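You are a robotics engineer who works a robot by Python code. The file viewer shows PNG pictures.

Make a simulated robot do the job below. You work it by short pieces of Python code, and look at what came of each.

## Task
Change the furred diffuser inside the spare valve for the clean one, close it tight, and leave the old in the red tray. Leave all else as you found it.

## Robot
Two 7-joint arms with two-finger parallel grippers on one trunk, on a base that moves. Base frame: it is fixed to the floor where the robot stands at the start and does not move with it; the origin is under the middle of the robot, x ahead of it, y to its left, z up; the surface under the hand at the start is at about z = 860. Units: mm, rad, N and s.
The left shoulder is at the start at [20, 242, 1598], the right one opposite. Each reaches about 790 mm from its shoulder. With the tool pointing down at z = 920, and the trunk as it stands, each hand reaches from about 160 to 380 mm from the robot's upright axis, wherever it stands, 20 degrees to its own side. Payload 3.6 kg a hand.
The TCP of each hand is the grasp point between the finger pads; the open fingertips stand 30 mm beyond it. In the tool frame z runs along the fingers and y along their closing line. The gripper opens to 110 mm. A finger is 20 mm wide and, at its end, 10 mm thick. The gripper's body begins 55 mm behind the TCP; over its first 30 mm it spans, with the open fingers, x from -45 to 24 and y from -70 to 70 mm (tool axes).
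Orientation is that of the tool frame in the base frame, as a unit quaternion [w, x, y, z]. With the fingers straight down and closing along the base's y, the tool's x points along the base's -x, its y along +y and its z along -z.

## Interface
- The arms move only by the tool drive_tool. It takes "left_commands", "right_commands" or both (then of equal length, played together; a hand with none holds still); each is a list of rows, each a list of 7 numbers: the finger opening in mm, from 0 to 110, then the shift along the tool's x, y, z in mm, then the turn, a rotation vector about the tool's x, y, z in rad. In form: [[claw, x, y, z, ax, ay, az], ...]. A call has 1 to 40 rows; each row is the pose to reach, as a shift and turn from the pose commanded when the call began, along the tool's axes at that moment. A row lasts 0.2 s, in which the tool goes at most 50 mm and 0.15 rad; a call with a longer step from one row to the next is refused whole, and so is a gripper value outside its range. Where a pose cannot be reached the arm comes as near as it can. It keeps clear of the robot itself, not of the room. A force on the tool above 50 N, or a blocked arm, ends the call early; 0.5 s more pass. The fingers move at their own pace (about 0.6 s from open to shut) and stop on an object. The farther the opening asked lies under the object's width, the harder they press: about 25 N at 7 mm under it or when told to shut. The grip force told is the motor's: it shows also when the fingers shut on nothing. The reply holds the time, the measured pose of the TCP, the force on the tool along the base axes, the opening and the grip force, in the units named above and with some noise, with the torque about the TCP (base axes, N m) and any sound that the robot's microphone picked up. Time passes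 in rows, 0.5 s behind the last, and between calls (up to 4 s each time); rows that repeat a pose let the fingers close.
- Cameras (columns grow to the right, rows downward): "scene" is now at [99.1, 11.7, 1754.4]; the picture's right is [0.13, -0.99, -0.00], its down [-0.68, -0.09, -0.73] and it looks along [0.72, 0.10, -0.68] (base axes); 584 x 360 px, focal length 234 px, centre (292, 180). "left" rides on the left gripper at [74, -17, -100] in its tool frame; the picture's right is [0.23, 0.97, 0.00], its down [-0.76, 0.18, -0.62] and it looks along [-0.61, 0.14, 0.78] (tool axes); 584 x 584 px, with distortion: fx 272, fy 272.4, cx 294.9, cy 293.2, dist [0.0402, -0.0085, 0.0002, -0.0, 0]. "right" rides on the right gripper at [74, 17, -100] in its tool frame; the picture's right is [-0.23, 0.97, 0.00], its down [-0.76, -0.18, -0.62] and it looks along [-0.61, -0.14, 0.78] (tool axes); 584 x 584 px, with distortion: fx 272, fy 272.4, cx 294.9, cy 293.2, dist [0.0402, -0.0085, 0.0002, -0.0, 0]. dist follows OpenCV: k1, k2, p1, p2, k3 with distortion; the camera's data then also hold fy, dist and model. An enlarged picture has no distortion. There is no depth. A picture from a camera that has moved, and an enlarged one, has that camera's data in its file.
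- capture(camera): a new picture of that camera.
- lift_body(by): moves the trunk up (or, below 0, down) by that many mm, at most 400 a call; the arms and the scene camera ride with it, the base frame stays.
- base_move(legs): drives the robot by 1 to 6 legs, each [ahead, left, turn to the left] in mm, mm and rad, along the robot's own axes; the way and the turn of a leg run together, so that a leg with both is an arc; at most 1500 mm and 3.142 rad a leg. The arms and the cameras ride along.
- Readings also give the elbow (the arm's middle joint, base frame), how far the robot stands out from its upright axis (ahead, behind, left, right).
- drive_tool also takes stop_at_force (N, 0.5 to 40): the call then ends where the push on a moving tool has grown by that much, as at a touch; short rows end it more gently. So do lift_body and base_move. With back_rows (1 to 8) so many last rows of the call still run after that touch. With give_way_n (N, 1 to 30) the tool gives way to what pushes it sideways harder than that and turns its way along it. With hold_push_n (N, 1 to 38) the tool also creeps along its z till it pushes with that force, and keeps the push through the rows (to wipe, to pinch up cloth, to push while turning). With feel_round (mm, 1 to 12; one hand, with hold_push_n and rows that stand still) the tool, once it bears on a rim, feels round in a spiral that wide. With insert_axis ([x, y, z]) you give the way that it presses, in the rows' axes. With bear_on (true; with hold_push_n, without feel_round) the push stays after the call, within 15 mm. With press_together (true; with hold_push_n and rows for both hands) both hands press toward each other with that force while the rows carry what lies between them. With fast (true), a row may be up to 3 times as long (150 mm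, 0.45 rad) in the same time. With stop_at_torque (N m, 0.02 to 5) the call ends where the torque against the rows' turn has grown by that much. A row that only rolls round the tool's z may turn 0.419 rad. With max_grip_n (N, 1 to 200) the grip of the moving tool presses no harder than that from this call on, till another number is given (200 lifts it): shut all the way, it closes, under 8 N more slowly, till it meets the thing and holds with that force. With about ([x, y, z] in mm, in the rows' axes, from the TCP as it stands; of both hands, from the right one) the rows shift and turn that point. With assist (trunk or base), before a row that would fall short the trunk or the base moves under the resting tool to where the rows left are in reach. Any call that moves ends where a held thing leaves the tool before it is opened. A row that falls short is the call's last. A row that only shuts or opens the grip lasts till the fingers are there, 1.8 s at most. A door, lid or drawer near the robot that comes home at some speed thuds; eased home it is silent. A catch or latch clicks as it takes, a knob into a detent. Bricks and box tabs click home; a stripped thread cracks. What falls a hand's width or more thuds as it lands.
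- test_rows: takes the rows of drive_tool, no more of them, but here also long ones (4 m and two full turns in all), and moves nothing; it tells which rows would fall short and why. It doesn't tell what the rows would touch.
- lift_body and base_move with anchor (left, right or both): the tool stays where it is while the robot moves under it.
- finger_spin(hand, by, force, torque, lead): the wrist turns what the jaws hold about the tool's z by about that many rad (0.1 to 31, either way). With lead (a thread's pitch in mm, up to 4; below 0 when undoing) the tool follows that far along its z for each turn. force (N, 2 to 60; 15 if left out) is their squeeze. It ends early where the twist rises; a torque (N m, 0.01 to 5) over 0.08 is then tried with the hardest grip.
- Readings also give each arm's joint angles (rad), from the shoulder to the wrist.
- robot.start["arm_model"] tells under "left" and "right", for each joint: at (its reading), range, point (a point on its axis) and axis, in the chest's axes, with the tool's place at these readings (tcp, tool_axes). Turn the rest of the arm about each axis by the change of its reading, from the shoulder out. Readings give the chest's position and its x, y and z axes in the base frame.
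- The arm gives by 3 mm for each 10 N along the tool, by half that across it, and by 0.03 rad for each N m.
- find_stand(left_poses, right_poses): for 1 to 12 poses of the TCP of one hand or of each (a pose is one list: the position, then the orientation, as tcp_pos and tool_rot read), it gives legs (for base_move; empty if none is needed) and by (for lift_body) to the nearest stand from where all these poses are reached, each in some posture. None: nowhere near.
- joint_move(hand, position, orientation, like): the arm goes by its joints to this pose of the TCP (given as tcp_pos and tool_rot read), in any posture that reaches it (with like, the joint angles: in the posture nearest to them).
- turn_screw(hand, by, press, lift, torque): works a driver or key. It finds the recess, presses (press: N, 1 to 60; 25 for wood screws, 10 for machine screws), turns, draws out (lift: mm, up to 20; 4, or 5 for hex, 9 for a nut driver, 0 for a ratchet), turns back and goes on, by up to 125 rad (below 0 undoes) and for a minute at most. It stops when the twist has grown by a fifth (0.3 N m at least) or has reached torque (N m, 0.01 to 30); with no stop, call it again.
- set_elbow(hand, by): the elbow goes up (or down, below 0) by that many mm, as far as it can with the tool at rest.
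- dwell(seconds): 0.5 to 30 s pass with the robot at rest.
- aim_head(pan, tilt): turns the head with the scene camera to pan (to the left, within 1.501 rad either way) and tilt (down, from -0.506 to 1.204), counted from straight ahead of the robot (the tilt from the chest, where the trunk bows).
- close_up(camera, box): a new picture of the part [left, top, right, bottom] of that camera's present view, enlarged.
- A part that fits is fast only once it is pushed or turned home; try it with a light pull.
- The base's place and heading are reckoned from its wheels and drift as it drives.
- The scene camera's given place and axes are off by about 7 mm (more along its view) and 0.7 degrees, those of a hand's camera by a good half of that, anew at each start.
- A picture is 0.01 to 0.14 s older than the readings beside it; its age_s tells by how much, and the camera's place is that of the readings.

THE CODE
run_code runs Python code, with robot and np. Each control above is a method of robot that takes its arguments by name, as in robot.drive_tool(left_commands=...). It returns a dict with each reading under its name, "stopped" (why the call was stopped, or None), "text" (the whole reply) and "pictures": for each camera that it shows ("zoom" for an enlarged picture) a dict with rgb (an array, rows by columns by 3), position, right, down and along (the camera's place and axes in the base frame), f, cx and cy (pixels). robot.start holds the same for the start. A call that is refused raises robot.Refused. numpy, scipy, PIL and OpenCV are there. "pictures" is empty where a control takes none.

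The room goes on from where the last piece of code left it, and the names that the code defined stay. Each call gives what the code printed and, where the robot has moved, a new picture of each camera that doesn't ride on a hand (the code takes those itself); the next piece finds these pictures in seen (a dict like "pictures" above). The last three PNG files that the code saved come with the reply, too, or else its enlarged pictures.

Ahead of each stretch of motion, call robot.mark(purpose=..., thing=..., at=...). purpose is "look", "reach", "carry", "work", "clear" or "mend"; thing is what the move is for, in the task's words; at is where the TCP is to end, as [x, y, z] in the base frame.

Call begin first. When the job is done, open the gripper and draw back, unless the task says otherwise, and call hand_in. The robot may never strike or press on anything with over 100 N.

Request:
begin()

```text
The code runs in /workdir/runs/start0.
clock: 0.0
left_tcp_pos: [404.4, 81.1, 1166.7]
left_tool_rot: [0.0, 0.0, 1.0, 0.0]
left_contact_force: [-1.3, 0.3, -0.1]
left_torque: [0.02, 0.01, 0.0]
left_finger_gap: 110.0
left_grip_force: 0.0
left_joint angles: [0.344, -0.045, -0.475, 1.494, 0.956, -2.293, 1.33]
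left_elbow: [152.3, 211.8, 1313.1]
right_tcp_pos: [459.2, -236.0, 1211.5]
right_tool_rot: [0.0, 0.0, 1.0, 0.0]
right_contact_force: [-0.5, -0.3, 0.4]
right_torque: [0.01, 0.0, 0.01]
right_finger_gap: 110.1
right_grip_force: 0.0
right_joint angles: [0.457, -0.213, 0.227, 1.497, 1.901, 2.436, 1.988]
right_elbow: [180.0, -182.0, 1333.3]
trunk travel left (down, up): [-711.0, 52.0]
robot x, y, heading: [2.0, 0.5, -0.0]
stands out: [515.0, 272.0, 300.0, 305.0]
chest position: [2.0, 1.4, 1598.4]
chest axes: [[1.0, 0.0, -0.0012], [0.0, 1.0, 0.0], [0.0012, 0.0, 1.0]]
head pan, tilt: [0.133, 0.75]
at 0 s; pictures: scene
```

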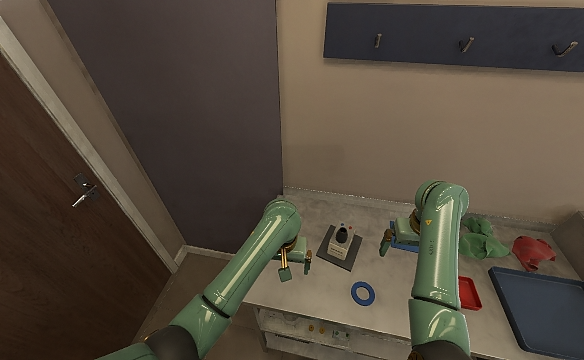

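```python
from PIL import Image
import json
def save(p,name):
    Image.fromarray(np.asarray(p['rgb']).astype(np.uint8)).save(name)
r=robot.close_up(camera="scene",box=[300,200,400,290]); print(r['text']); z0=r['pictures']['zoom']; save(z0,'a.png')
r=robot.capture(camera="left"); pl=r['pictures']['left']; save(pl,'b.png'); print(r['text'])
r=robot.capture(camera="right"); pr=r['pictures']['right']; save(pr,'c.png'); print(r['text'])
print({k:v for k,v in pl.items() if k!='rgb'})
print({k:v for k,v in z0.items() if k!='rgb'}, z0['rgb'].shape)
print(robot.start.keys()); print(robot.start['arm_model'])
```

```text
4.00 times; it has an f, cx and cy of its own
taken
taken
{'position': array([ 328.9,   65.3, 1266.8]), 'right': array([-2.263e-01,  9.740e-01,  5.000e-04]), 'down': array([0.7616, 0.1766, 0.6234]), 'along': array([ 0.6072,  0.1415, -0.7818]), 'f': 272.0, 'cx': 294.9, 'cy': 293.2, 'fy': 272.4, 'dist': array([ 0.0402, -0.0085,  0.0002, -0.    ,  0.    ]), 'model': 'radial', 'age_s': 0.017}
{'position': array([  99.1,   11.7, 1754.4]), 'right': array([ 1.320e-01, -9.913e-01, -1.000e-04]), 'down': array([-0.6767, -0.09  , -0.7308]), 'along': array([ 0.7244,  0.0965, -0.6826]), 'f': 933.8, 'cx': 60.0, 'cy': -80.0, 'age_s': 0.021} (360, 584, 3)
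dict_keys(['stopped', 'text', 'clock', 'left_tcp_pos', 'left_tool_rot', 'left_contact_force', 'left_torque', 'left_finger_gap', 'left_grip_force', 'left_joint angles', 'left_elbow', 'right_tcp_pos', 'right_tool_rot', 'right_contact_force', 'right_torque', 'right_finger_gap', 'right_grip_force', 'right_joint angles', 'right_elbow', 'trunk travel left (down, up)', 'robot x, y, heading', 'stands out', 'chest position', 'chest axes', 'head pan, tilt', 'pictures', 'arm_model'])
{'left': {'at': [0.34331, -0.04503, -0.47473, 1.49435, 0.95609, -2.29301, 1.32924], 'range': [[-1.15192, 2.96706], [-0.40143, 2.56563], [-2.56563, 2.56563], [0.03491, 2.51327], [-2.86234, 2.86234], [-2.86234, 2.86234], [-3.00197, 3.00197]], 'point': [[19.4, 173.7, 0.3], [19.4, 241.8, 0.3], [50.9, 237.5, -87.8], [148.7, 214.4, -283.9], [235.3, 171.8, -289.2], [402.5, 81.9, -241.0], [402.5, 81.9, -296.0]], 'axis': [[0.0, -1.0, 0.0], [0.9415, 0.0, 0.337], [-0.3367, 0.0451, 0.9405], [-0.4439, -0.8885, -0.1163], [-0.8537, 0.4588, -0.2464], [-0.8413, -0.2071, 0.4993], [-0.0011, 0.0001, 1.0]], 'slides': [False, False, False, False, False, False, False], 'tcp': [402.7, 81.9, -431.0], 'tool_axes': [[-1.0, 0.0, -0.0011], [0.0, 1.0, -0.0001], [0.0011, -0.0001, -1.0]]}, 'right': {'at': [0.45658, -0.21206, 0.22672, 1.49802, 1.90136, 2.43718, 1.98776], 'range': [[-1.15192, 2.96706], [-0.40143, 2.56563], [-2.56563, 2.56563], [0.03491, 2.51327], [-2.86234, 2.86234], [-2.86234, 2.86234], [-3.00197, 3.00197]], 'point': [[19.4, -173.6, 0.3], [19.4, -241.7, 0.3], [59.8, -222.0, -81.9], [180.1, -182.4, -262.2], [275.9, -194.6, -258.8], [456.9, -234.5, -195.6], [457.0, -234.5, -250.6]], 'axis': [[0.0, -1.0, 0.0], [-0.8974, 0.0, -0.4412], [0.4313, 0.2105, -0.8773], [-0.1112, -0.9526, -0.2832], [0.9243, -0.2039, 0.3227], [0.7926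, 0.3508, -0.4987], [0.0017, 0.0003, -1.0]], 'slides': [False, False, False, False, False, False, False], 'tcp': [457.3, -234.5, -385.6], 'tool_axes': [[-1.0, 0.0001, -0.0017], [0.0001, 1.0, 0.0003], [0.0017, 0.0003, -1.0]]}}
at 0 s; pictures: a.png, b.png, c.png
```

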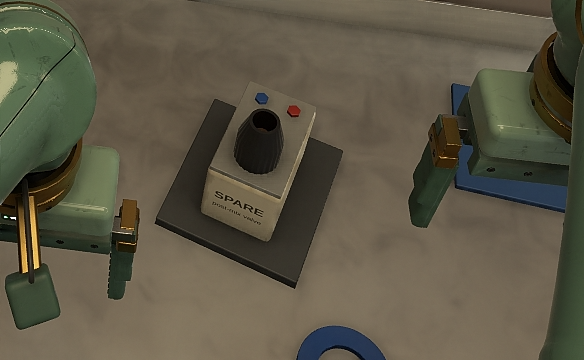

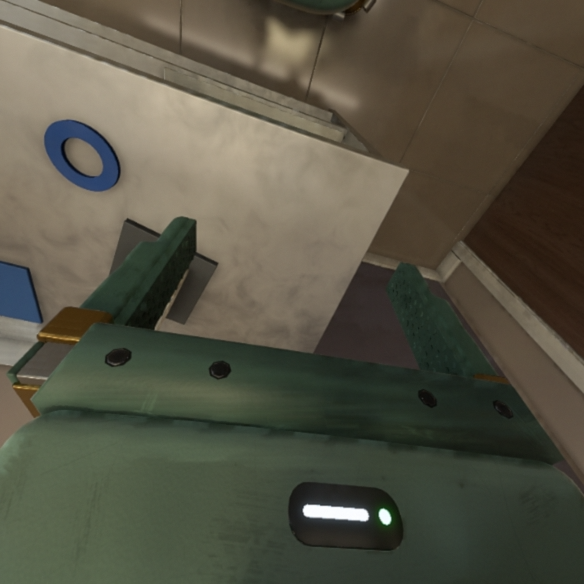

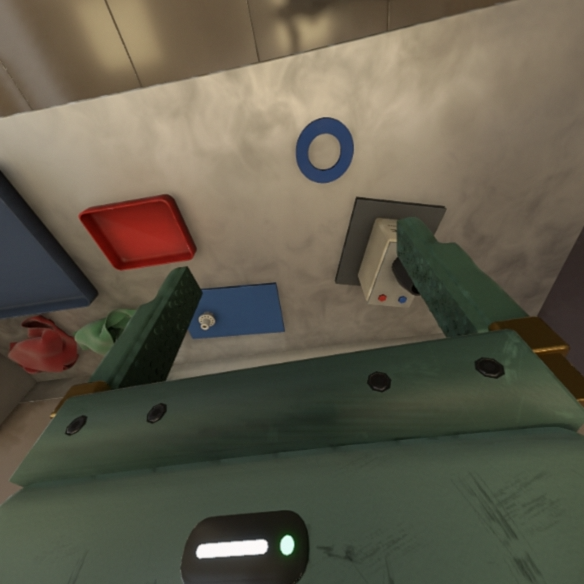

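```python
def zoom(cam,box,name):
    r=robot.close_up(camera=cam,box=box); p=r['pictures']['zoom']; save(p,name); return p
zs=zoom('scene',[310,215,375,265],'a.png')
zr1=zoom('right',[160,270,260,370],'b.png')
zr2=zoom('right',[325,185,465,325],'c.png')
for p in (zs,zr1,zr2,pr): print({k:v for k,v in p.items() if k!='rgb'}, p['rgb'].shape)
```

```text
{'position': array([  99.1,   11.7, 1754.4]), 'right': array([ 1.320e-01, -9.913e-01, -1.000e-04]), 'down': array([-0.6767, -0.09  , -0.7308]), 'along': array([ 0.7244,  0.0965, -0.6826]), 'f': 1680.9, 'cx': -71.6, 'cy': -252.0, 'age_s': 0.021} (360, 584, 3)
{'position': array([ 384.8, -218.5, 1311.4]), 'right': array([0.2267, 0.9739, 0.001 ]), 'down': array([ 0.7618, -0.178 ,  0.6228]), 'along': array([ 0.6068, -0.1405, -0.7823]), 'f': 1595.8, 'cx': 785.8, 'cy': 135.7, 'age_s': 0.017} (584, 584, 3)
{'position': array([ 384.8, -218.5, 1311.4]), 'right': array([0.2267, 0.9739, 0.001 ]), 'down': array([ 0.7618, -0.178 ,  0.6228]), 'along': array([ 0.6068, -0.1405, -0.7823]), 'f': 1142.2, 'cx': -122.9, 'cy': 450.7, 'age_s': 0.017} (584, 584, 3)
{'position': array([ 384.8, -218.5, 1311.4]), 'right': array([0.2267, 0.9739, 0.001 ]), 'down': array([ 0.7618, -0.178 ,  0.6228]), 'along': array([ 0.6068, -0.1405, -0.7823]), 'f': 272.0, 'cx': 294.9, 'cy': 293.2, 'fy': 272.4, 'dist': array([ 0.0402, -0.0085,  0.0002, -0.    ,  0.    ]), 'model': 'radial', 'age_s': 0.017} (584, 584, 3)
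at 0 s; pictures: a.png, b.png, c.png
```

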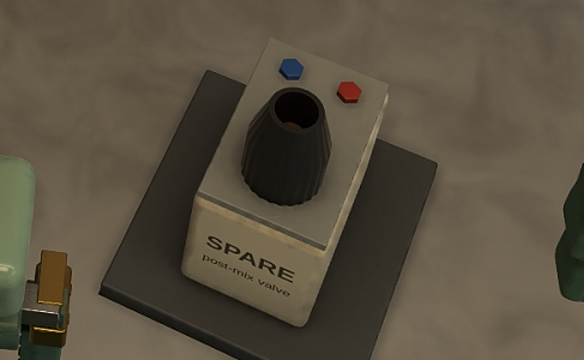

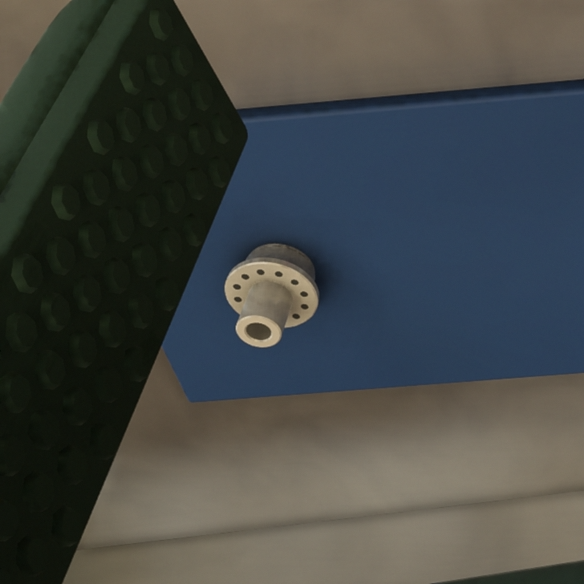

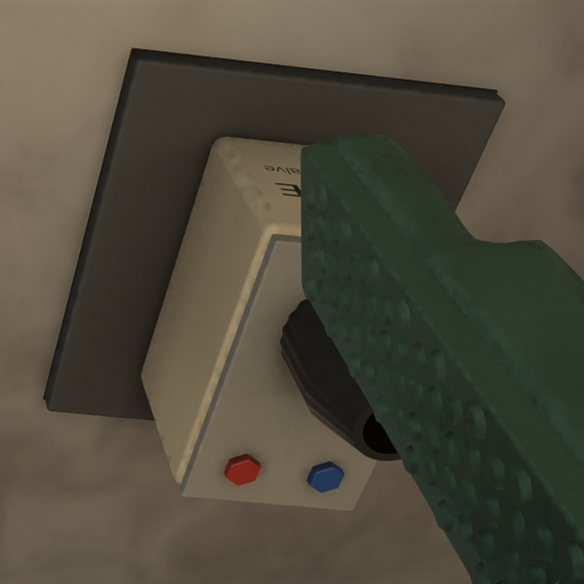

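```python
import cv2
from scipy.spatial.transform import Rotation as Rot
np.set_printoptions(precision=2,suppress=True,linewidth=150)
def ray(p,u,v):
    if p.get('dist') is not None and 'fy' in p:
        K=np.array([[p['f'],0,p['cx']],[0,p['fy'],p['cy']],[0,0,1]])
        x,y=cv2.undistortPoints(np.array([[[u,v]]],float),K,np.array(p['dist'],float))[0,0]
    else:
        x=(u-p['cx'])/p['f']; y=(v-p['cy'])/p['f']
    d=x*np.array(p['right'])+y*np.array(p['down'])+np.array(p['along'])
    return np.array(p['position'],float), d/np.linalg.norm(d)
def onz(p,u,v,z):
    o,d=ray(p,u,v); return o+d*(z-o[2])/d[2]
def tri(*obs):
    A=np.zeros((3,3));b=np.zeros(3);R=[]
    for p,u,v in obs:
        o,d=ray(p,u,v);M=np.eye(3)-np.outer(d,d);A+=M;b+=M@o;R.append((o,M))
    X=np.linalg.solve(A,b)
    return X,[round(float(np.linalg.norm(M@(X-o))),1) for o,M in R]
def proj(p,X):
    d=np.array(X,float)-p['position']; x=d@p['right']/(d@p['along']); y=d@p['down']/(d@p['along'])
    if p.get('dist') is not None and 'fy' in p:
        k=p['dist'];r2=x*x+y*y;s=1+k[0]*r2+k[1]*r2*r2
        return np.array([p['cx']+p['f']*x*s,p['cy']+p['fy']*y*s])
    return np.array([p['cx']+p['f']*x,p['cy']+p['f']*y])
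print('red',tri((zs,349,91),(zr2,242,471)))
print('blue',tri((zs,291,68),(zr2,325,478)))
print('plate fr',tri((zs,437,163),(zr2,48,408)))
print('plate nr',tri((z0,296,284),(zr2,137,55)))
print('plate nl',tri((zs,100,287),(zr2,504,100)))
print('top fr',tri((zs,388,84),(zr2,183,495)))
print('top fl',tri((zs,271,39),(zr2,353,510)))
print('top nr',tri((zs,326,246),(zr2,275,239)))
print('noz top',tri((zs,297,108),(zr2,388,429)))
sc=robot.start['pictures']['scene']
print('ring',tri((sc,363,293.5),(pr,324.5,150.5),(pl,82.5,156)))
print('ring',tri((pr,324.5,150.5),(pl,82.5,156)))
print('ring',tri((sc,363,293.5),(pr,324.5,150.5)))
print('plate nr',tri((pl,127,221),(zr2,137,55)),'nl',tri((pl,217,265),(zr2,504,100)))
for z in (860,865): print(onz(zr1,280,275,z), onz(pr,138,232,z))
```

```text
red (array([ 676.4 , -146.85,  983.22]), [2.6, 2.6])
blue (array([ 689.97, -115.89,  980.15]), [2.4, 2.4])
plate fr (array([ 691.82, -211.95,  902.86]), [2.9, 2.9])
plate nr (array([ 550.84, -158.32,  879.35]), [4.6, 4.6])
plate nl (array([601.64, -20.03, 878.1 ]), [4.1, 4.1])
top fr (array([ 684.35, -168.74,  982.39]), [2.4, 2.4])
top fl (array([ 708.8 , -105.16,  980.26]), [2.5, 2.5])
top nr (array([ 585.88, -131.67,  972.98]), [3.7, 3.7])
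noz top (array([ 631.13, -110.96, 1025.36]), [2.8, 2.8])
ring (array([ 481.75, -198.84,  851.21]), [6.9, 4.2, 3.0])
ring (array([ 482.74, -195.  ,  853.81]), [0.1, 0.1])
ring (array([ 475.77, -198.45,  867.  ]), [4.8, 4.8])
plate nr (array([ 567.31, -152.52,  852.32]), [1.0, 1.0]) nl (array([616.29,  -9.43, 857.57]), [0.4, 0.4])
[ 757.6  -506.55  860.  ] [ 536.21 -539.65  860.  ]
[ 753.47 -503.36  865.  ] [ 534.53 -536.1   865.  ]
at 0 s; pictures: none, as the robot has not moved
```

```python
for z in (855,):
    print('L corner',onz(pl,408,170,z),onz(pl,0,29,z),onz(pl,315,350,z))
    print('R edge',onz(pr,0,118,z),onz(pr,540,0,z))
    print('S edge',onz(sc,245,301,z),onz(sc,409,339,z),'back',onz(sc,284,195,z),onz(sc,410,211,z))
    print('tray',[onz(pr,u,v,z+20) for u,v in [(80,211),(170,194),(197,256),(116,270)]])
    print('mat',[onz(pr,u,v,z+3) for u,v in [(276,284),(285,331),(192,338)]])
def qdown(yaw):
    R=Rot.from_euler('z',yaw)*Rot.from_quat([0,1,0,0])
    x,y,z,w=R.as_quat(); return [w,x,y,z]
a=-0.33
L=[[640,-105,1000]+qdown(a),[640,-105,1100]+qdown(a)]
Rr=[[640,-105,990]+qdown(a),[640,-105,1080]+qdown(a),[755,-505,895]+qdown(a),[535,-537,900]+qdown(a)]
print(robot.find_stand(left_poses=L,right_poses=Rr))
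print(robot.find_stand(left_poses=L))
print(robot.find_stand(right_poses=Rr))
zoom('scene',[200,250,420,360],'a.png');zoom('right',[60,170,220,290],'b.png');zoom('right',[280,105,370,195],'c.png');
```

```text
L corner [396.67 244.92 855.  ] [ 369.79 -247.1   855.  ] [801.93 223.24 855.  ]
R edge [ 345.52 -626.76  855.  ] [390.27  64.68 855.  ]
S edge [393.31 223.05 855.  ] [ 350.37 -339.97  855.  ] back [932.99 165.41 855.  ] [ 908.05 -468.65  855.  ]
tray [array([ 478.26, -597.6 ,  875.  ]), array([ 484.44, -443.11,  875.  ]), array([ 597.25, -452.43,  875.  ]), array([ 591.72, -613.66,  875.  ])]
mat [array([ 703.84, -332.58,  858.  ]), array([ 843.53, -349.18,  858.  ]), array([ 814.97, -575.13,  858.  ])]
{'stopped': None, 'text': 'legs: None\nby: None', 'legs': None, 'by': None, 'pictures': {}}
{'stopped': None, 'text': 'legs: [[75.0, -75.0, 0.0], [0.0, 0.0, -0.524]]\nby: -300.0', 'legs': [[75.0, -75.0, 0.0], [0.0, 0.0, -0.524]], 'by': -300.0, 'pictures': {}}
{'stopped': None, 'text': 'legs: [[75.0, -225.0, 0.0], [0.0, 0.0, 0.524]]\nby: -500.0', 'legs': [[75.0, -225.0, 0.0], [0.0, 0.0, 0.524]], 'by': -500.0, 'pictures': {}}
at 0 s; pictures: scene, a.png, b.png, c.png
```

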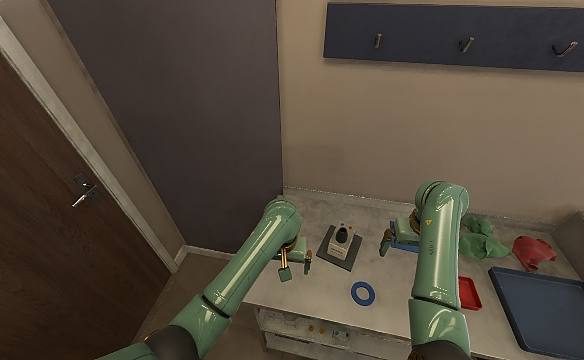

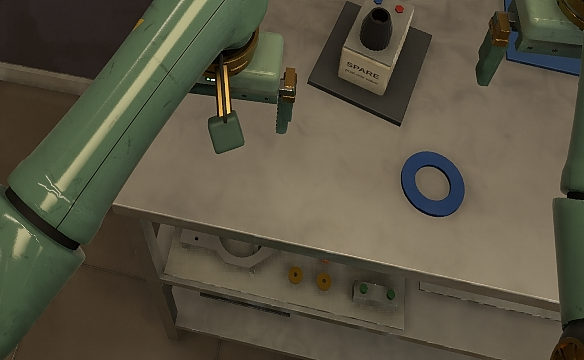

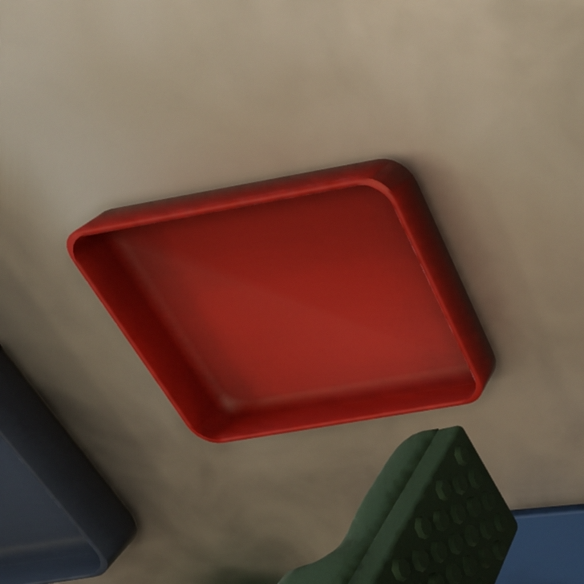

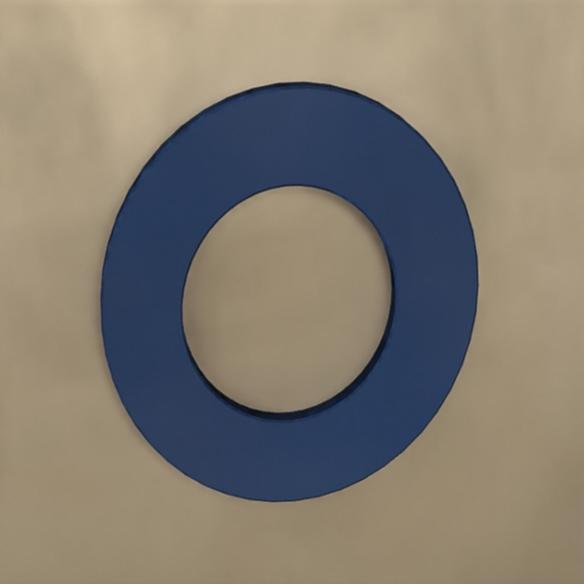

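```python
def fs(**k):
    r=robot.find_stand(**k); return r['legs'],r['by']
for a in (0,0.5,-0.5):
    print(a,'diff',fs(right_poses=[[755,-505,895]+qdown(a)]))
    print(a,'valve R',fs(right_poses=[[640,-105,990]+qdown(a),[640,-105,1080]+qdown(a)]))
    print(a,'valve L',fs(left_poses=[[640,-105,990]+qdown(a),[640,-105,1080]+qdown(a)]))
    print(a,'both',fs(left_poses=[[640,-105,990]+qdown(-a),[640,-105,1080]+qdown(-a)],right_poses=[[640,-105,990]+qdown(a),[640,-105,1080]+qdown(a)]))
    print(a,'tray',fs(right_poses=[[535,-535,900]+qdown(a)]))
for z in (0,100,200,300): print(onz(pl,320,14,z))
r=robot.test_rows(right_commands=[[110,-296,-270,316,0,0,0]]);print(r['text'])
r=robot.test_rows(right_commands=[[110,-180,130,220,0,0,0]]);print(r['text'])
zoom('left',[200,0,440,160],'a.png');
```

```text
0 diff ([[75.0, -225.0, 0.0], [0.0, 0.0, 0.524]], -500.0)
0 valve R ([[75.0, 75.0, 0.0], [0.0, 0.0, 0.262]], -300.0)
0 valve L ([[75.0, -75.0, 0.0], [0.0, 0.0, -0.524]], -300.0)
0 both ([[75.0, -75.0, 0.0]], -500.0)
0 tray ([[75.0, -75.0, 0.0]], -400.0)
0.5 diff ([[75.0, -225.0, 0.0], [0.0, 0.0, 0.524]], -500.0)
0.5 valve R ([[75.0, 75.0, 0.0], [0.0, 0.0, 0.262]], -300.0)
0.5 valve L ([[75.0, -75.0, 0.0], [0.0, 0.0, -0.524]], -300.0)
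0.5 both ([[75.0, -75.0, 0.0]], -500.0)
0.5 tray ([[75.0, -75.0, 0.0]], -400.0)
-0.5 diff ([[75.0, -225.0, 0.0], [0.0, 0.0, 0.524]], -500.0)
-0.5 valve R ([[75.0, 75.0, 0.0], [0.0, 0.0, 0.262]], -300.0)
-0.5 valve L ([[75.0, -75.0, 0.0], [0.0, 0.0, -0.524]], -300.0)
-0.5 both ([[75.0, -75.0, 0.0]], -500.0)
-0.5 tray ([[75.0, -75.0, 0.0]], -400.0)
[175.08 113.29   0.  ]
[187.22 109.5  100.  ]
[199.36 105.72 200.  ]
[211.5  101.93 300.  ]
right hand would fall short: row 1 (row 1: the arm is stretched; short by 360.0 mm and 0.0 rad; no clear posture reaches the last pose from here; it does with the base 300.0 mm ahead and 0.0 to the left and the trunk moved by -300.0; with assist the robot looks for a place from which the rows are in reach)
right hand would fall short: row 1 (row 1: the arm is stretched; short by 169.0 mm and 0.0 rad; the last pose is in reach with the trunk moved by -350.0 mm; with assist the robot looks for a place from which the rows are in reach)
at 0 s; pictures: scene, a.png
```

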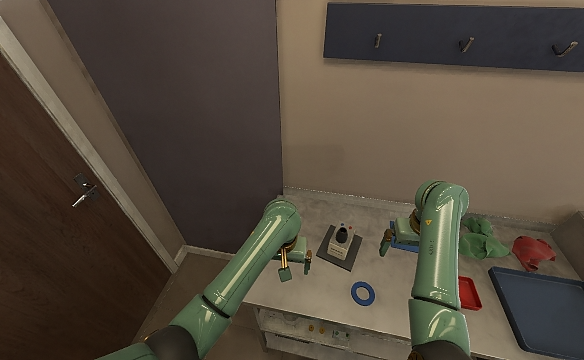

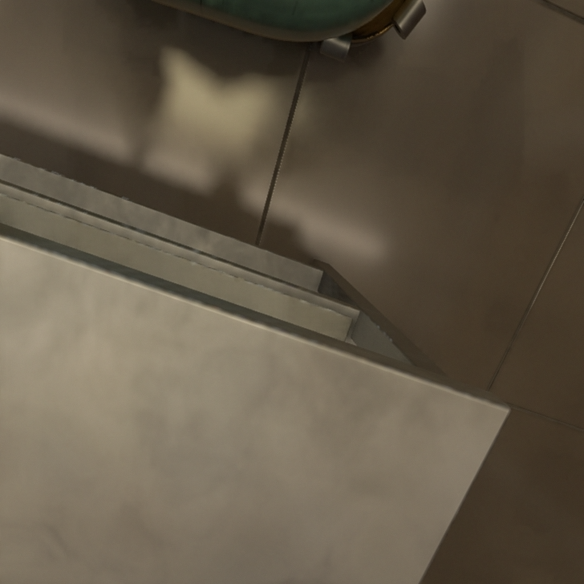

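```python
import re
p0=np.array(robot.start['right_tcp_pos'])
for z in (895,1000):
    for x in (450,500,550,600,630,660,690,720,750,780,820):
        d=np.array([x,-242,z])-p0
        r=robot.test_rows(right_commands=[[110,-d[0],d[1],-d[2],0,0,0]])
        print(z,x,r['text'][60:230])
```

```text
895 450 hed; short by 94.0 mm and 0.0 rad; the last pose is in reach with the trunk moved by -150.0 mm; with assist the robot looks for a place from which the rows are in reach)
895 500 hed; short by 128.0 mm and 0.0 rad; the last pose is in reach with the trunk moved by -250.0 mm; with assist the robot looks for a place from which the rows are in reach)
895 550 hed; short by 159.0 mm and 0.0 rad; the last pose is in reach with the trunk moved by -300.0 mm; with assist the robot looks for a place from which the rows are in reach)
895 600 hed; short by 192.0 mm and 0.0 rad; the last pose is in reach with the trunk moved by -400.0 mm; with assist the robot looks for a place from which the rows are in reach)
895 630 hed; short by 212.0 mm and 0.0 rad; the last pose is in reach with the trunk moved by -450.0 mm; with assist the robot looks for a place from which the rows are in reach)
895 660 hed; short by 232.0 mm and 0.0 rad; the last pose is in reach with the trunk moved by -500.0 mm; with assist the robot looks for a place from which the rows are in reach)
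895 690 hed; short by 253.0 mm and 0.0 rad; the last pose is in reach with the trunk moved by -600.0 mm; with assist the robot looks for a place from which the rows are in reach)
895 720 hed; short by 275.0 mm and 0.0 rad; the last pose is in reach with the trunk moved by -550.0 mm; with assist the robot looks for a place from which the rows are in reach)
895 750 hed; short by 297.0 mm and 0.0 rad; the last pose is in reach with the trunk moved by -650.0 mm; with assist the robot looks for a place from which the rows are in reach)
895 780 hed; short by 320.0 mm and 0.0 rad; no clear posture reaches the last pose from here; it does with the base 300.0 mm ahead and 0.0 to the left and the trunk moved by -300
895 820 hed; short by 351.0 mm and 0.0 rad; no clear posture reaches the last pose from here; it does with the base 300.0 mm ahead and 0.0 to the left and the trunk moved by -300
1000 450 
1000 500 hed; short by 34.0 mm and 0.0 rad; the last pose is in reach with the trunk moved by -150.0 mm; with assist the robot looks for a place from which the rows are in reach)
1000 550 hed; short by 74.0 mm and 0.0 rad; the last pose is in reach with the trunk moved by -200.0 mm; with assist the robot looks for a place from which the rows are in reach)
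1000 600 hed; short by 114.0 mm and 0.0 rad; the last pose is in reach with the trunk moved by -350.0 mm; with assist the robot looks for a place from which the rows are in reach)
1000 630 hed; short by 137.0 mm and 0.0 rad; the last pose is in reach with the trunk moved by -400.0 mm; with assist the robot looks for a place from which the rows are in reach)
1000 660 hed; short by 159.0 mm and 0.0 rad; the last pose is in reach with the trunk moved by -400.0 mm; with assist the robot looks for a place from which the rows are in reach)
1000 690 hed; short by 183.0 mm and 0.0 rad; the last pose is in reach with the trunk moved by -450.0 mm; with assist the robot looks for a place from which the rows are in reach)
1000 720 hed; short by 208.0 mm and 0.0 rad; the last pose is in reach with the trunk moved by -600.0 mm; with assist the robot looks for a place from which the rows are in reach)
1000 750 hed; short by 233.0 mm and 0.0 rad; no clear posture reaches the last pose from here; it does with the base 200.0 mm ahead and 0.0 to the left and the trunk moved by -300
1000 780 hed; short by 258.0 mm and 0.0 rad; no clear posture reaches the last pose from here; it does with the base 200.0 mm ahead and 0.0 to the left and the trunk moved by -300
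1000 820 hed; short by 293.0 mm and 0.0 rad; no clear posture reaches the last pose from here; it does with the base 300.0 mm ahead and 0.0 to the left and the trunk moved by -150
at 0 s; pictures: scene
```

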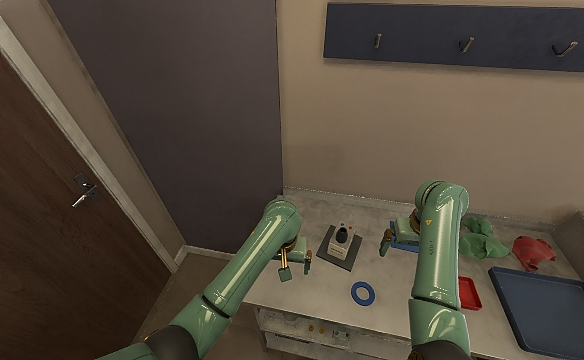

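```python
def show(r,h='right'):
    print('stopped:',r['stopped'],'| t',r.get('clock'))
    for k in ('tcp_pos','tool_rot','contact_force','torque','finger_gap','grip_force','joint angles','elbow'):
        print('  ',k,r.get(h+'_'+k))
robot.mark(purpose="reach",thing="nozzle of the spare valve",at=[586,-212,1211])
r=robot.base_move(legs=[[12,-238,0.5]]); print(r['text']); st=r
p1=robot.capture(camera='right')['pictures']['right']; save(p1,'a.png')
p1l=robot.capture(camera='left')['pictures']['left']; save(p1l,'b.png')
```

```text
clock: 3.2
left_tcp_pos: [385.8, 39.0, 1165.6]
left_tool_rot: [0.0, -0.244, 0.97, -0.001]
left_contact_force: [-0.7, 0.3, 0.4]
left_torque: [0.02, -0.01, 0.01]
left_finger_gap: 110.0
left_grip_force: 0.1
left_joint angles: [0.344, -0.045, -0.475, 1.494, 0.956, -2.293, 1.33]
left_elbow: [101.3, 31.9, 1310.7]
right_tcp_pos: [582.5, -215.5, 1211.2]
right_tool_rot: [-0.001, -0.245, 0.97, 0.0]
right_contact_force: [-0.6, 0.0, 0.3]
right_torque: [-0.06, -0.02, -0.02]
right_finger_gap: 110.1
right_grip_force: 0.0
right_joint angles: [0.442, -0.134, 0.133, 1.497, 1.986, 2.478, 2.046]
right_elbow: [325.5, -320.5, 1332.0]
trunk travel left (down, up): [-712.0, 51.0]
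robot x, y, heading: [69.3, -228.4, 0.497]
stands out: [515.0, 287.0, 302.0, 303.0]
chest position: [69.3, -224.1, 1597.5]
chest axes: [[0.8804, 0.4743, -0.0009], [-0.4743, 0.8804, -0.0013], [0.0002, 0.0016, 1.0]]
head pan, tilt: [0.133, 0.75]
at 3 s; pictures: scene, a.png, b.png
```

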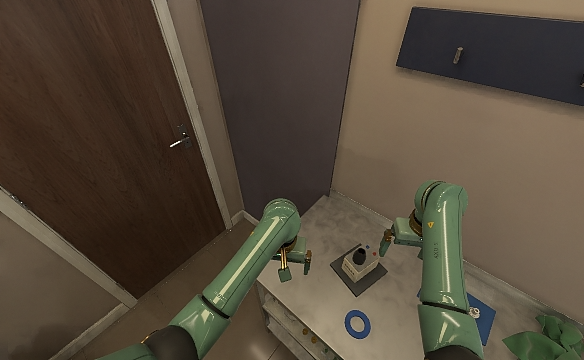

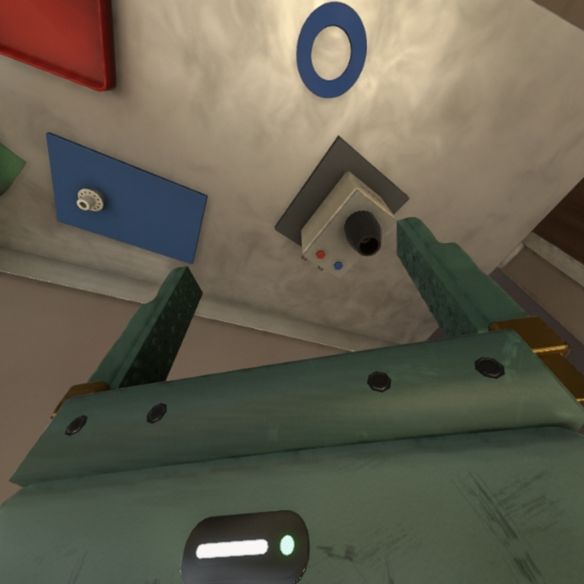

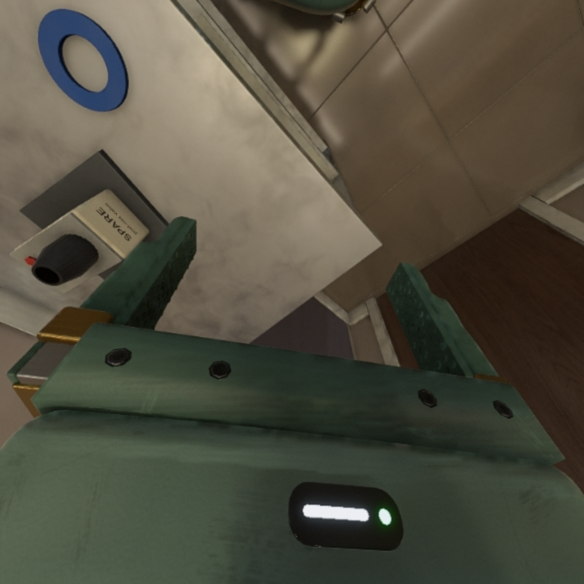

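```python
z1v=zoom('right',[295,165,405,275],'a.png')
z1l=zoom('left',[5,180,135,310],'b.png')
z1d=zoom('right',[55,165,125,235],'c.png')
s1=seen['scene']
```

```text
at 3 s; pictures: a.png, b.png, c.png
```

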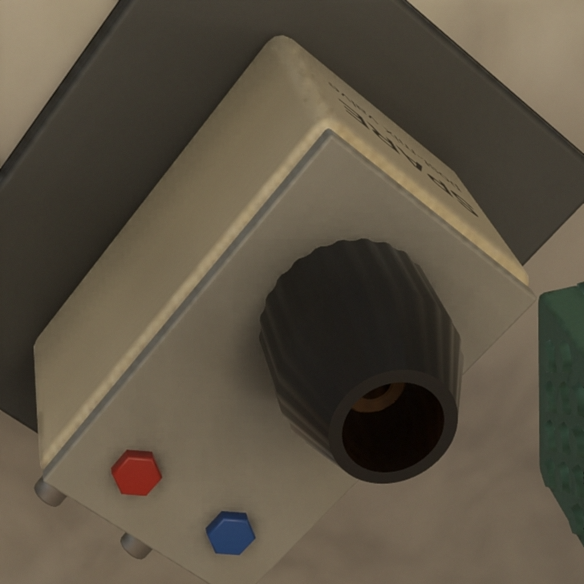

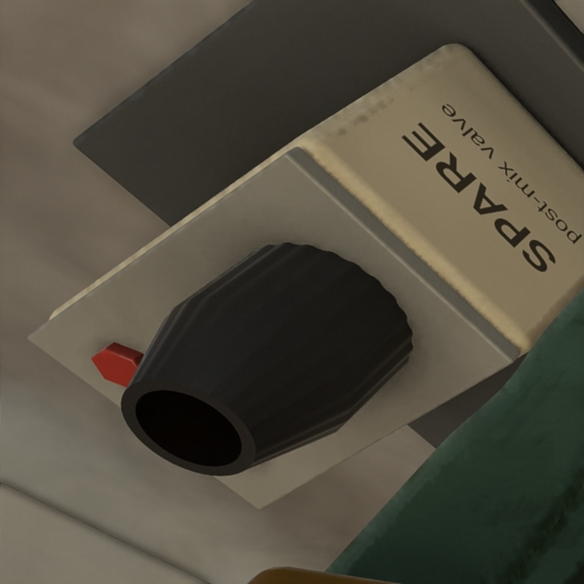

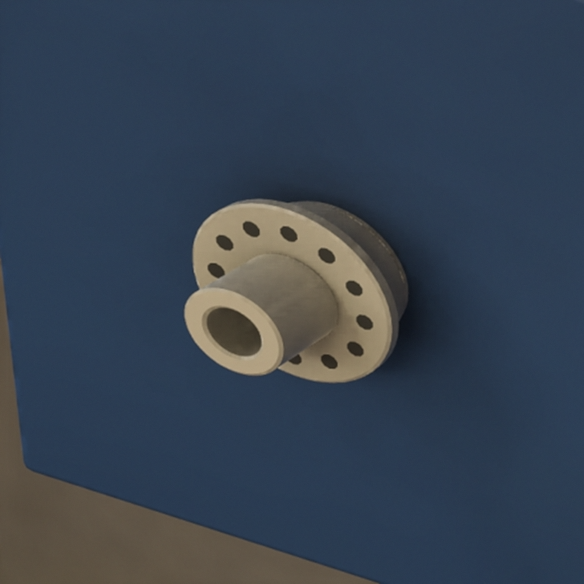

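```python
z1s=zoom('scene',[320,238,405,298],'a.png')
z1sd=zoom('scene',[445,292,510,332],'b.png')
z1p=zoom('right',[260,0,420,160],'c.png')
```

```text
at 3 s; pictures: a.png, b.png, c.png
```

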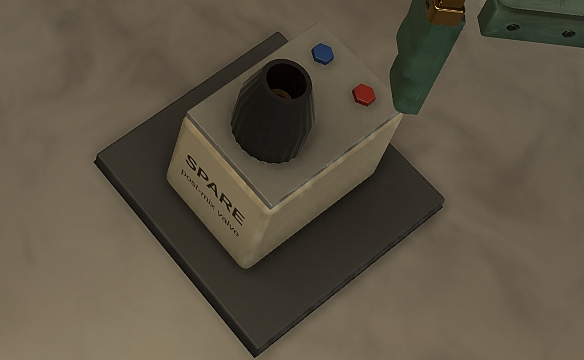

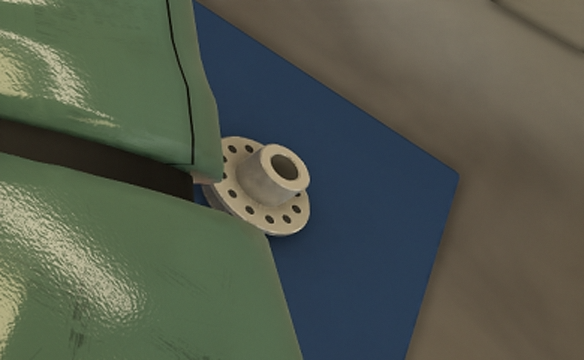

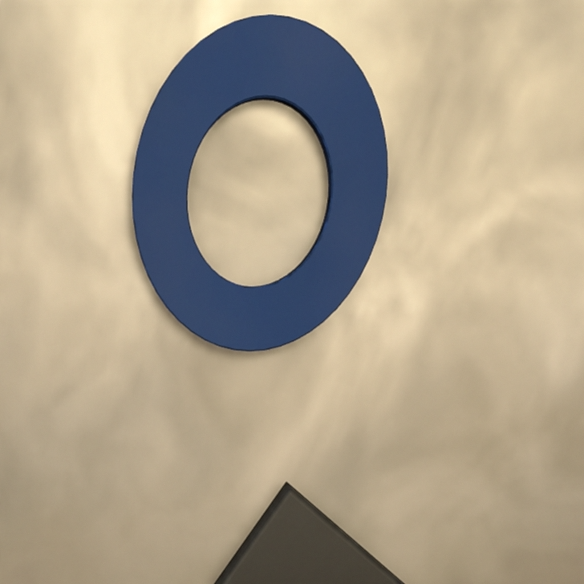

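```python
print('noz top R+L',tri((z1v,393.5,427),(z1l,188,426)))
print('noz top R+S',tri((z1v,393.5,427),(z1s,286,81)))
print('noz top L+S',tri((z1l,188,426),(z1s,286,81)))
print('top nr',tri((z1v,331,133),(z1l,285,155)))
print('top nl',tri((z1v,535,295),(z1l,512,364)))
print('top fr',tri((z1v,45,481),(z1l,27,337)))
print('plate fr',tri((z1l,72,145),(p1,275.5,229)))
print('red',tri((z1v,136,474),(zr2,242,471)))
print('diff top R0+R1',tri((z1d,233,331),(zr1,258.5,331)))
print('diff top R1+S',tri((z1d,233,331),(z1sd,284.5,167)))
print('ring',tri((z1p,259,192),(p1l,84,63)))
zt=1008
for z in (1005,1010,1015):
    print(z,'top dia',np.linalg.norm(onz(z1v,329,432,z)-onz(z1v,459,420,z)))
for z in (955,960,965):
    print(z,'base',onz(z1v,260,325,z),onz(z1v,355,239,z),onz(z1v,412,252,z),onz(z1l,270,244,z),onz(z1l,412,345,z),onz(z1l,360,270,z))
```

```text
noz top R+L (array([ 646.93, -101.82, 1008.17]), [0.6, 0.6])
noz top R+S (array([ 632.23, -114.81, 1031.87]), [4.7, 4.7])
noz top L+S (array([ 655.87, -109.99,  995.43]), [5.8, 5.8])
top nr (array([ 603.17, -124.89,  950.21]), [0.3, 0.3])
top nl (array([628.23, -56.07, 950.15]), [0.6, 0.6])
top fr (array([ 715.08, -165.52,  949.91]), [0.7, 0.7])
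plate fr (array([ 725.72, -211.68,  860.95]), [0.2, 0.2])
red (array([ 702.76, -142.04,  957.39]), [0.4, 0.4])
diff top R0+R1 (array([ 742.48, -495.96,  907.4 ]), [0.5, 0.5])
diff top R1+S (array([ 772.81, -531.97,  850.23]), [2.3, 2.3])
ring (array([ 482.48, -195.  ,  853.51]), [0.0, 0.0])
1005 top dia 30.447851466991303
1010 top dia 29.95179653921365
1015 top dia 29.455741611436036
955 base [ 652.67 -124.75  955.  ] [ 624.59 -110.17  955.  ] [623.94 -94.78 955.  ] [ 629.52 -118.89  955.  ] [637.03 -79.14 955.  ] [621.52 -97.95 955.  ]
960 base [ 650.69 -126.28  960.  ] [ 623.01 -111.91  960.  ] [622.37 -96.74 960.  ] [ 624.66 -117.16  960.  ] [632.05 -78.05 960.  ] [616.79 -96.56 960.  ]
965 base [ 648.71 -127.82  965.  ] [ 621.43 -113.65  965.  ] [620.79 -98.69 965.  ] [ 619.81 -115.43  965.  ] [627.07 -76.96 965.  ] [612.07 -95.17 965.  ]
at 3 s; pictures: none, as the robot has not moved
```

```python
def overlay(p,circles,name,scale=1,gain=1.0):
    im=np.clip(np.asarray(p['rgb']).astype(float)*gain,0,255).astype(np.uint8).copy()
    im=cv2.resize(im,None,fx=scale,fy=scale,interpolation=cv2.INTER_CUBIC)
    for (x,y,z,rad) in circles:
        for t in np.linspace(0,2*np.pi,72,endpoint=False):
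            u=(proj(p,[x+rad*np.cos(t),y+rad*np.sin(t),z])+0.0)*scale
            cv2.circle(im,(int(round(u[0])),int(round(u[1]))),1,(0,255,0),-1)
    Image.fromarray(im).save(name)
c=[(647,-102,950,23),(647,-102,980,23),(647,-102,1008,15)]
overlay(z1v,c,'a.png',gain=1.8);overlay(z1l,c,'b.png',gain=1.8)
print('ring in',np.linalg.norm(onz(z1p,187,200,855)-onz(z1p,331,185,855)),'out',np.linalg.norm(onz(z1p,133,200,855)-onz(z1p,387,170,855)))
for z in (895,900,905):
    t=onz(z1d,233,331,z); print(z,t,onz(zr1,258.5,331,z))
    for zz in (868,872,876,880,884):
        print('    flange',zz,onz(z1d,293,292,zz)-t, onz(zr1,271,295,zz)-onz(zr1,258.5,331,z))
AM=robot.start['arm_model']
def fk(h,q):
    m=AM[h];R=np.eye(3);t=np.zeros(3);pts=[]
    for i in range(7):
        pt=np.array(m['point'][i]);ax=np.array(m['axis'][i]);ax=ax/np.linalg.norm(ax)
        pts.append(R@pt+t)
        Ri=Rot.from_rotvec(ax*(q[i]-m['at'][i])).as_matrix()
        t=R@(pt-Ri@pt)+t;R=R@Ri
    return R@np.array(m['tcp'])+t,R@np.array(m['tool_axes']).T,pts
C=np.array(st['chest axes']).T;cp=np.array(st['chest position'])
t,R,pts=fk('right',st['right_joint angles']);print(C@t+cp,C@pts[3]+cp,C@R)
```

```text
ring in 49.40987913997905 out 86.84979107275986
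895 [ 749.66 -504.6   895.  ] [ 753.28 -503.85  895.  ]
    flange 868 [  3.98  -4.79 -27.  ] [  6.76  -5.41 -27.  ]
    flange 872 [  1.8   -2.31 -23.  ] [  3.38  -2.79 -23.  ]
    flange 876 [ -0.38   0.17 -19.  ] [ -0.01  -0.17 -19.  ]
    flange 880 [ -2.57   2.65 -15.  ] [ -3.39   2.46 -15.  ]
    flange 884 [ -4.75   5.12 -11.  ] [ -6.78   5.08 -11.  ]
900 [ 746.8  -501.35  900.  ] [ 748.86 -500.43  900.  ]
    flange 868 [  6.83  -8.03 -32.  ] [ 11.19  -8.84 -32.  ]
    flange 872 [  4.65  -5.55 -28.  ] [  7.8   -6.22 -28.  ]
    flange 876 [  2.47  -3.08 -24.  ] [  4.42  -3.59 -24.  ]
    flange 880 [  0.29  -0.6  -20.  ] [  1.03  -0.97 -20.  ]
    flange 884 [ -1.89   1.88 -16.  ] [ -2.35   1.65 -16.  ]
905 [ 743.95 -498.11  905.  ] [ 744.44 -497.    905.  ]
    flange 868 [  9.69 -11.27 -37.  ] [ 15.61 -12.27 -37.  ]
    flange 872 [  7.51  -8.8  -33.  ] [ 12.23  -9.64 -33.  ]
    flange 876 [  5.33  -6.32 -29.  ] [  8.84  -7.02 -29.  ]
    flange 880 [  3.15  -3.84 -25.  ] [  5.46  -4.4  -25.  ]
    flange 884 [  0.96  -1.36 -21.  ] [  2.07  -1.77 -21.  ]
[ 582.92 -214.31 1211.41] [ 322.73 -319.48 1330.29] [[-0.88 -0.47  0.  ]
 [-0.47  0.88 -0.  ]
 [ 0.   -0.   -1.  ]]
at 3 s; pictures: a.png, b.png
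```

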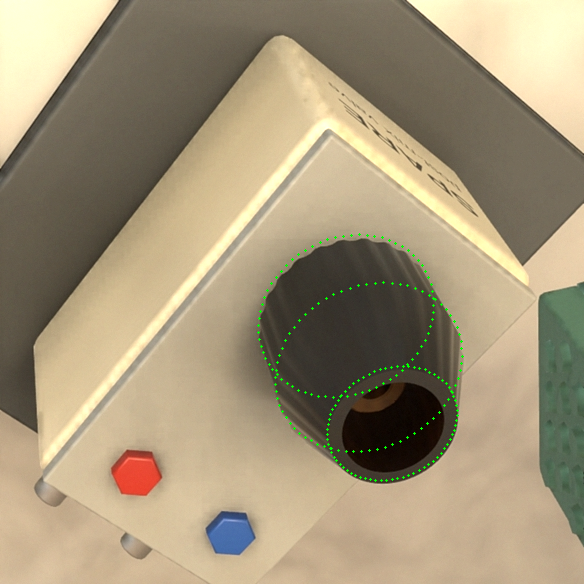

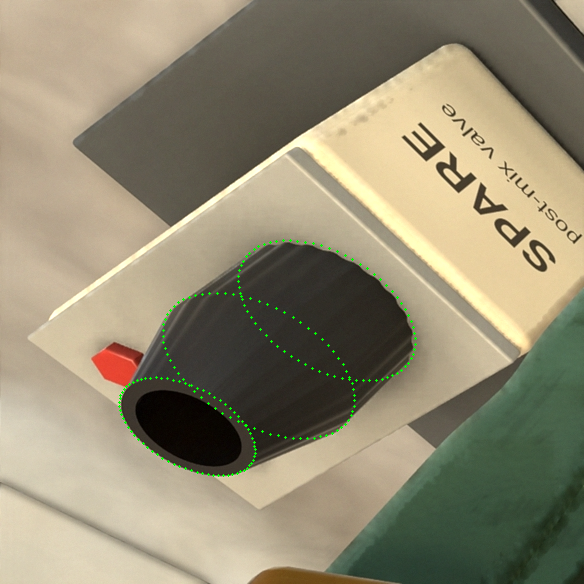

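```python
robot.mark(purpose="reach",thing="nozzle of the spare valve",at=[583,-215,1211])
r=robot.lift_body(by=-380,anchor='both'); print(r['text']); st=r
```

```text
clock: 4.4
left_tcp_pos: [385.6, 36.9, 1166.1]
left_tool_rot: [-0.001, -0.244, 0.97, 0.0]
left_contact_force: [0.0, 0.0, -0.1]
left_torque: [-0.01, 0.0, -0.03]
left_finger_gap: 110.0
left_grip_force: 0.0
left_joint angles: [0.339, -0.101, -0.408, 1.573, 1.021, -2.485, 1.407]
left_elbow: [107.7, 17.6, 1284.8]
left hand out of reach, approached as far as the arm can: row 1
right_tcp_pos: [582.3, -216.6, 1212.4]
right_tool_rot: [-0.001, -0.245, 0.97, 0.0]
right_contact_force: [0.0, 0.5, 0.1]
right_torque: [0.01, 0.0, 0.0]
right_finger_gap: 110.1
right_grip_force: 0.0
right_joint angles: [0.464, -0.073, 0.054, 1.564, 1.871, 2.726, 1.909]
right_elbow: [339.2, -332.4, 1304.2]
trunk travel left (down, up): [-679.0, 84.0]
robot x, y, heading: [69.2, -228.2, 0.497]
stands out: [513.0, 287.0, 300.0, 304.0]
chest position: [69.5, -225.8, 1568.0]
chest axes: [[0.8806, 0.4738, -0.0019], [-0.4738, 0.8806, -0.0001], [0.0017, 0.001, 1.0]]
head pan, tilt: [0.133, 0.75]
at 4 s; pictures: scene
```

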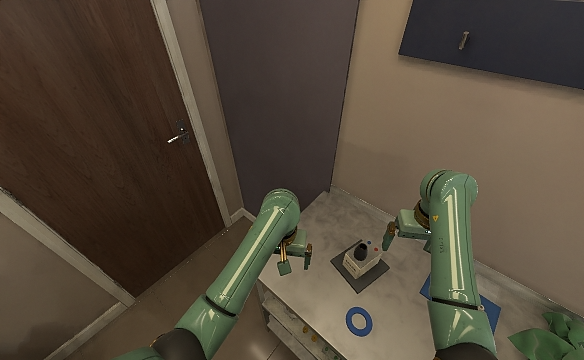

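```python
from scipy.optimize import least_squares
def Rq(q): return Rot.from_quat([q[1],q[2],q[3],q[0]]).as_matrix()
def Rd(yaw): return Rq(qdown(yaw))
def ik(h,P,R,cp,C,q0,j2=None):
    rng=np.array(AM[h]['range'])
    def f(q):
        t,Rt,pts=fk(h,q)
        e=np.r_[C@t+cp-P,200*Rot.from_matrix(C@Rt@R.T).as_rotvec()]
        return np.r_[e,0 if j2 is None else 100*(q[1]-j2)]
    s=least_squares(f,np.clip(q0,rng[:,0]+1e-3,rng[:,1]-1e-3),bounds=(rng[:,0],rng[:,1]))
    t,Rt,pts=fk(h,s.x)
    return s.x,round(float(np.linalg.norm(s.fun)),1),C@pts[3]+cp
C=np.array(st['chest axes']).T;cp=np.array(st['chest position'])
for h,P in (('left',[386,37,1036]),('right',[582,-216,1082]),('right',[647,-102,1080]),('right',[647,-102,986]),('right',[748,-502,911]),('right',[535,-535,911]),('right',[560,-480,1000])):
    print(h,P); q=np.array(st[h+'_joint angles'])
    for j2 in (1.2,0.9,0.6,0.3,0.0):
        q,e,el=ik(h,np.array(P),Rd(0.497),cp-[0,0,300],C,np.array(st[h+'_joint angles']),j2); print('   ',j2,q,e,el)
```

```text
left [386, 37, 1036]
    1.2 [ 1.46  0.58 -1.57  1.91  1.99 -1.75  1.87] 67.3 [ 143.91  256.55 1237.01]
    0.9 [ 1.46  0.53 -1.57  1.87  2.02 -1.8   1.9 ] 39.9 [ 156.6   247.68 1236.82]
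    0.6 [ 1.46  0.49 -1.57  1.83  2.05 -1.85  1.93] 12.5 [ 168.72  238.27 1236.53]
    0.3 [ 0.95  0.3  -0.92  1.8   2.31 -2.86  2.46] 0.0 [ 165.83  179.97 1104.1 ]
    0.0 [ 0.94  0.27 -0.91  1.77  2.29 -2.86  2.44] 28.4 [ 170.36  172.06 1100.89]
right [582, -216, 1082]
    1.2 [ 0.93  0.63 -0.68  1.82  2.86  2.86  2.63] 62.4 [ 478.65 -470.8  1128.66]
    0.9 [ 0.94  0.6  -0.68  1.79  2.86  2.86  2.62] 35.7 [ 478.98 -463.58 1127.39]
    0.6 [ 0.94  0.58 -0.67  1.75  2.86  2.86  2.6 ] 17.8 [ 479.3  -456.29 1126.45]
    0.3 [ 0.95  0.55 -0.66  1.72  2.86  2.86  2.59] 31.9 [ 479.64 -448.9  1125.89]
    0.0 [ 0.78 -0.4   0.38  1.69  1.1   2.86  1.32] 70.9 [ 344.54 -225.05 1078.85]
right [647, -102, 1080]
    1.2 [ 1.14  0.3  -0.73  1.27  2.86  2.68  2.61] 95.5 [ 487.16 -359.72 1160.85]
    0.9 [ 1.15  0.27 -0.72  1.21  2.86  2.65  2.61] 67.3 [ 485.56 -349.64 1163.64]
    0.6 [ 1.17  0.23 -0.71  1.14  2.86  2.63  2.6 ] 39.3 [ 483.74 -338.61 1167.79]
    0.3 [ 1.19  0.19 -0.7   1.06  2.86  2.6   2.59] 11.5 [ 481.57 -326.02 1174.06]
    0.0 [ 1.12  0.02 -0.35  1.    2.21  2.86  2.16] 3.1 [ 457.36 -287.07 1157.4 ]
right [647, -102, 986]
    1.2 [ 0.94  0.25 -0.65  1.24  2.86  2.4   2.74] 101.4 [ 459.42 -357.47 1106.03]
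    0.9 [ 0.96  0.21 -0.63  1.18  2.86  2.38  2.72] 73.2 [ 458.39 -347.16 1109.33]
    0.6 [ 0.98  0.18 -0.61  1.1   2.86  2.36  2.71] 45.1 [ 457.44 -335.97 1114.06]
    0.3 [ 1.    0.14 -0.59  1.01  2.86  2.33  2.7 ] 17.2 [ 456.61 -323.31 1121.03]
    0.0 [ 0.97 -0.   -0.32  0.95  2.5   2.4   2.5 ] 0.0 [ 437.3  -291.97 1114.84]
right [748, -502, 911]
    1.2 [0.73 0.65 0.02 0.85 2.86 2.1  1.99] 56.2 [ 454.85 -508.87 1102.33]
    0.9 [0.74 0.64 0.04 0.82 2.86 2.06 1.99] 26.9 [ 456.96 -503.79 1103.22]
    0.6 [0.76 0.6  0.12 0.79 2.79 2.05 1.96] 0.0 [ 458.6  -494.19 1101.73]
    0.3 [0.95 0.3  0.94 0.79 1.9  1.98 1.63] 0.0 [ 472.51 -413.75 1112.3 ]
    0.0 [1.21 0.15 1.57 0.91 1.4  1.63 1.56] 17.6 [ 487.3  -360.24 1160.87]
right [535, -535, 911]
    1.2 [-0.19  0.75  0.35  1.91  2.86  2.57  2.07] 51.0 [ 292.06 -630.25 1045.47]
    0.9 [-0.2   0.68  0.41  1.92  2.86  2.53  2.04] 24.5 [ 279.71 -621.56 1033.43]
    0.6 [-0.21  0.6   0.48  1.94  2.82  2.52  1.97] 0.0 [ 266.99 -606.78 1018.37]
    0.3 [-0.05  0.34  0.63  1.95  2.2   2.86  1.38] 7.5 [ 266.01 -532.57  979.5 ]
    0.0 [ 0.4  -0.05  1.03  1.93  1.43  2.86  0.65] 5.8 [ 324.45 -373.07  985.71]
right [560, -480, 1000]
    1.2 [0.04 0.93 0.19 2.   2.86 2.86 2.09] 29.8 [ 353.32 -635.67 1087.89]
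    0.9 [0.01 0.87 0.25 2.01 2.86 2.82 2.08] 3.0 [ 343.1  -629.97 1073.69]
    0.6 [-0.01  0.77  0.33  2.03  2.73  2.86  1.96] 20.9 [ 329.75 -614.85 1050.76]
    0.3 [-0.02  0.65  0.41  2.06  2.6   2.86  1.85] 44.9 [ 313.49 -593.34 1025.9 ]
    0.0 [ 0.84 -0.2   1.1   1.99  0.89  2.86  0.39] 21.0 [ 394.71 -283.72 1069.49]
at 4 s; pictures: none, as the robot has not moved
```

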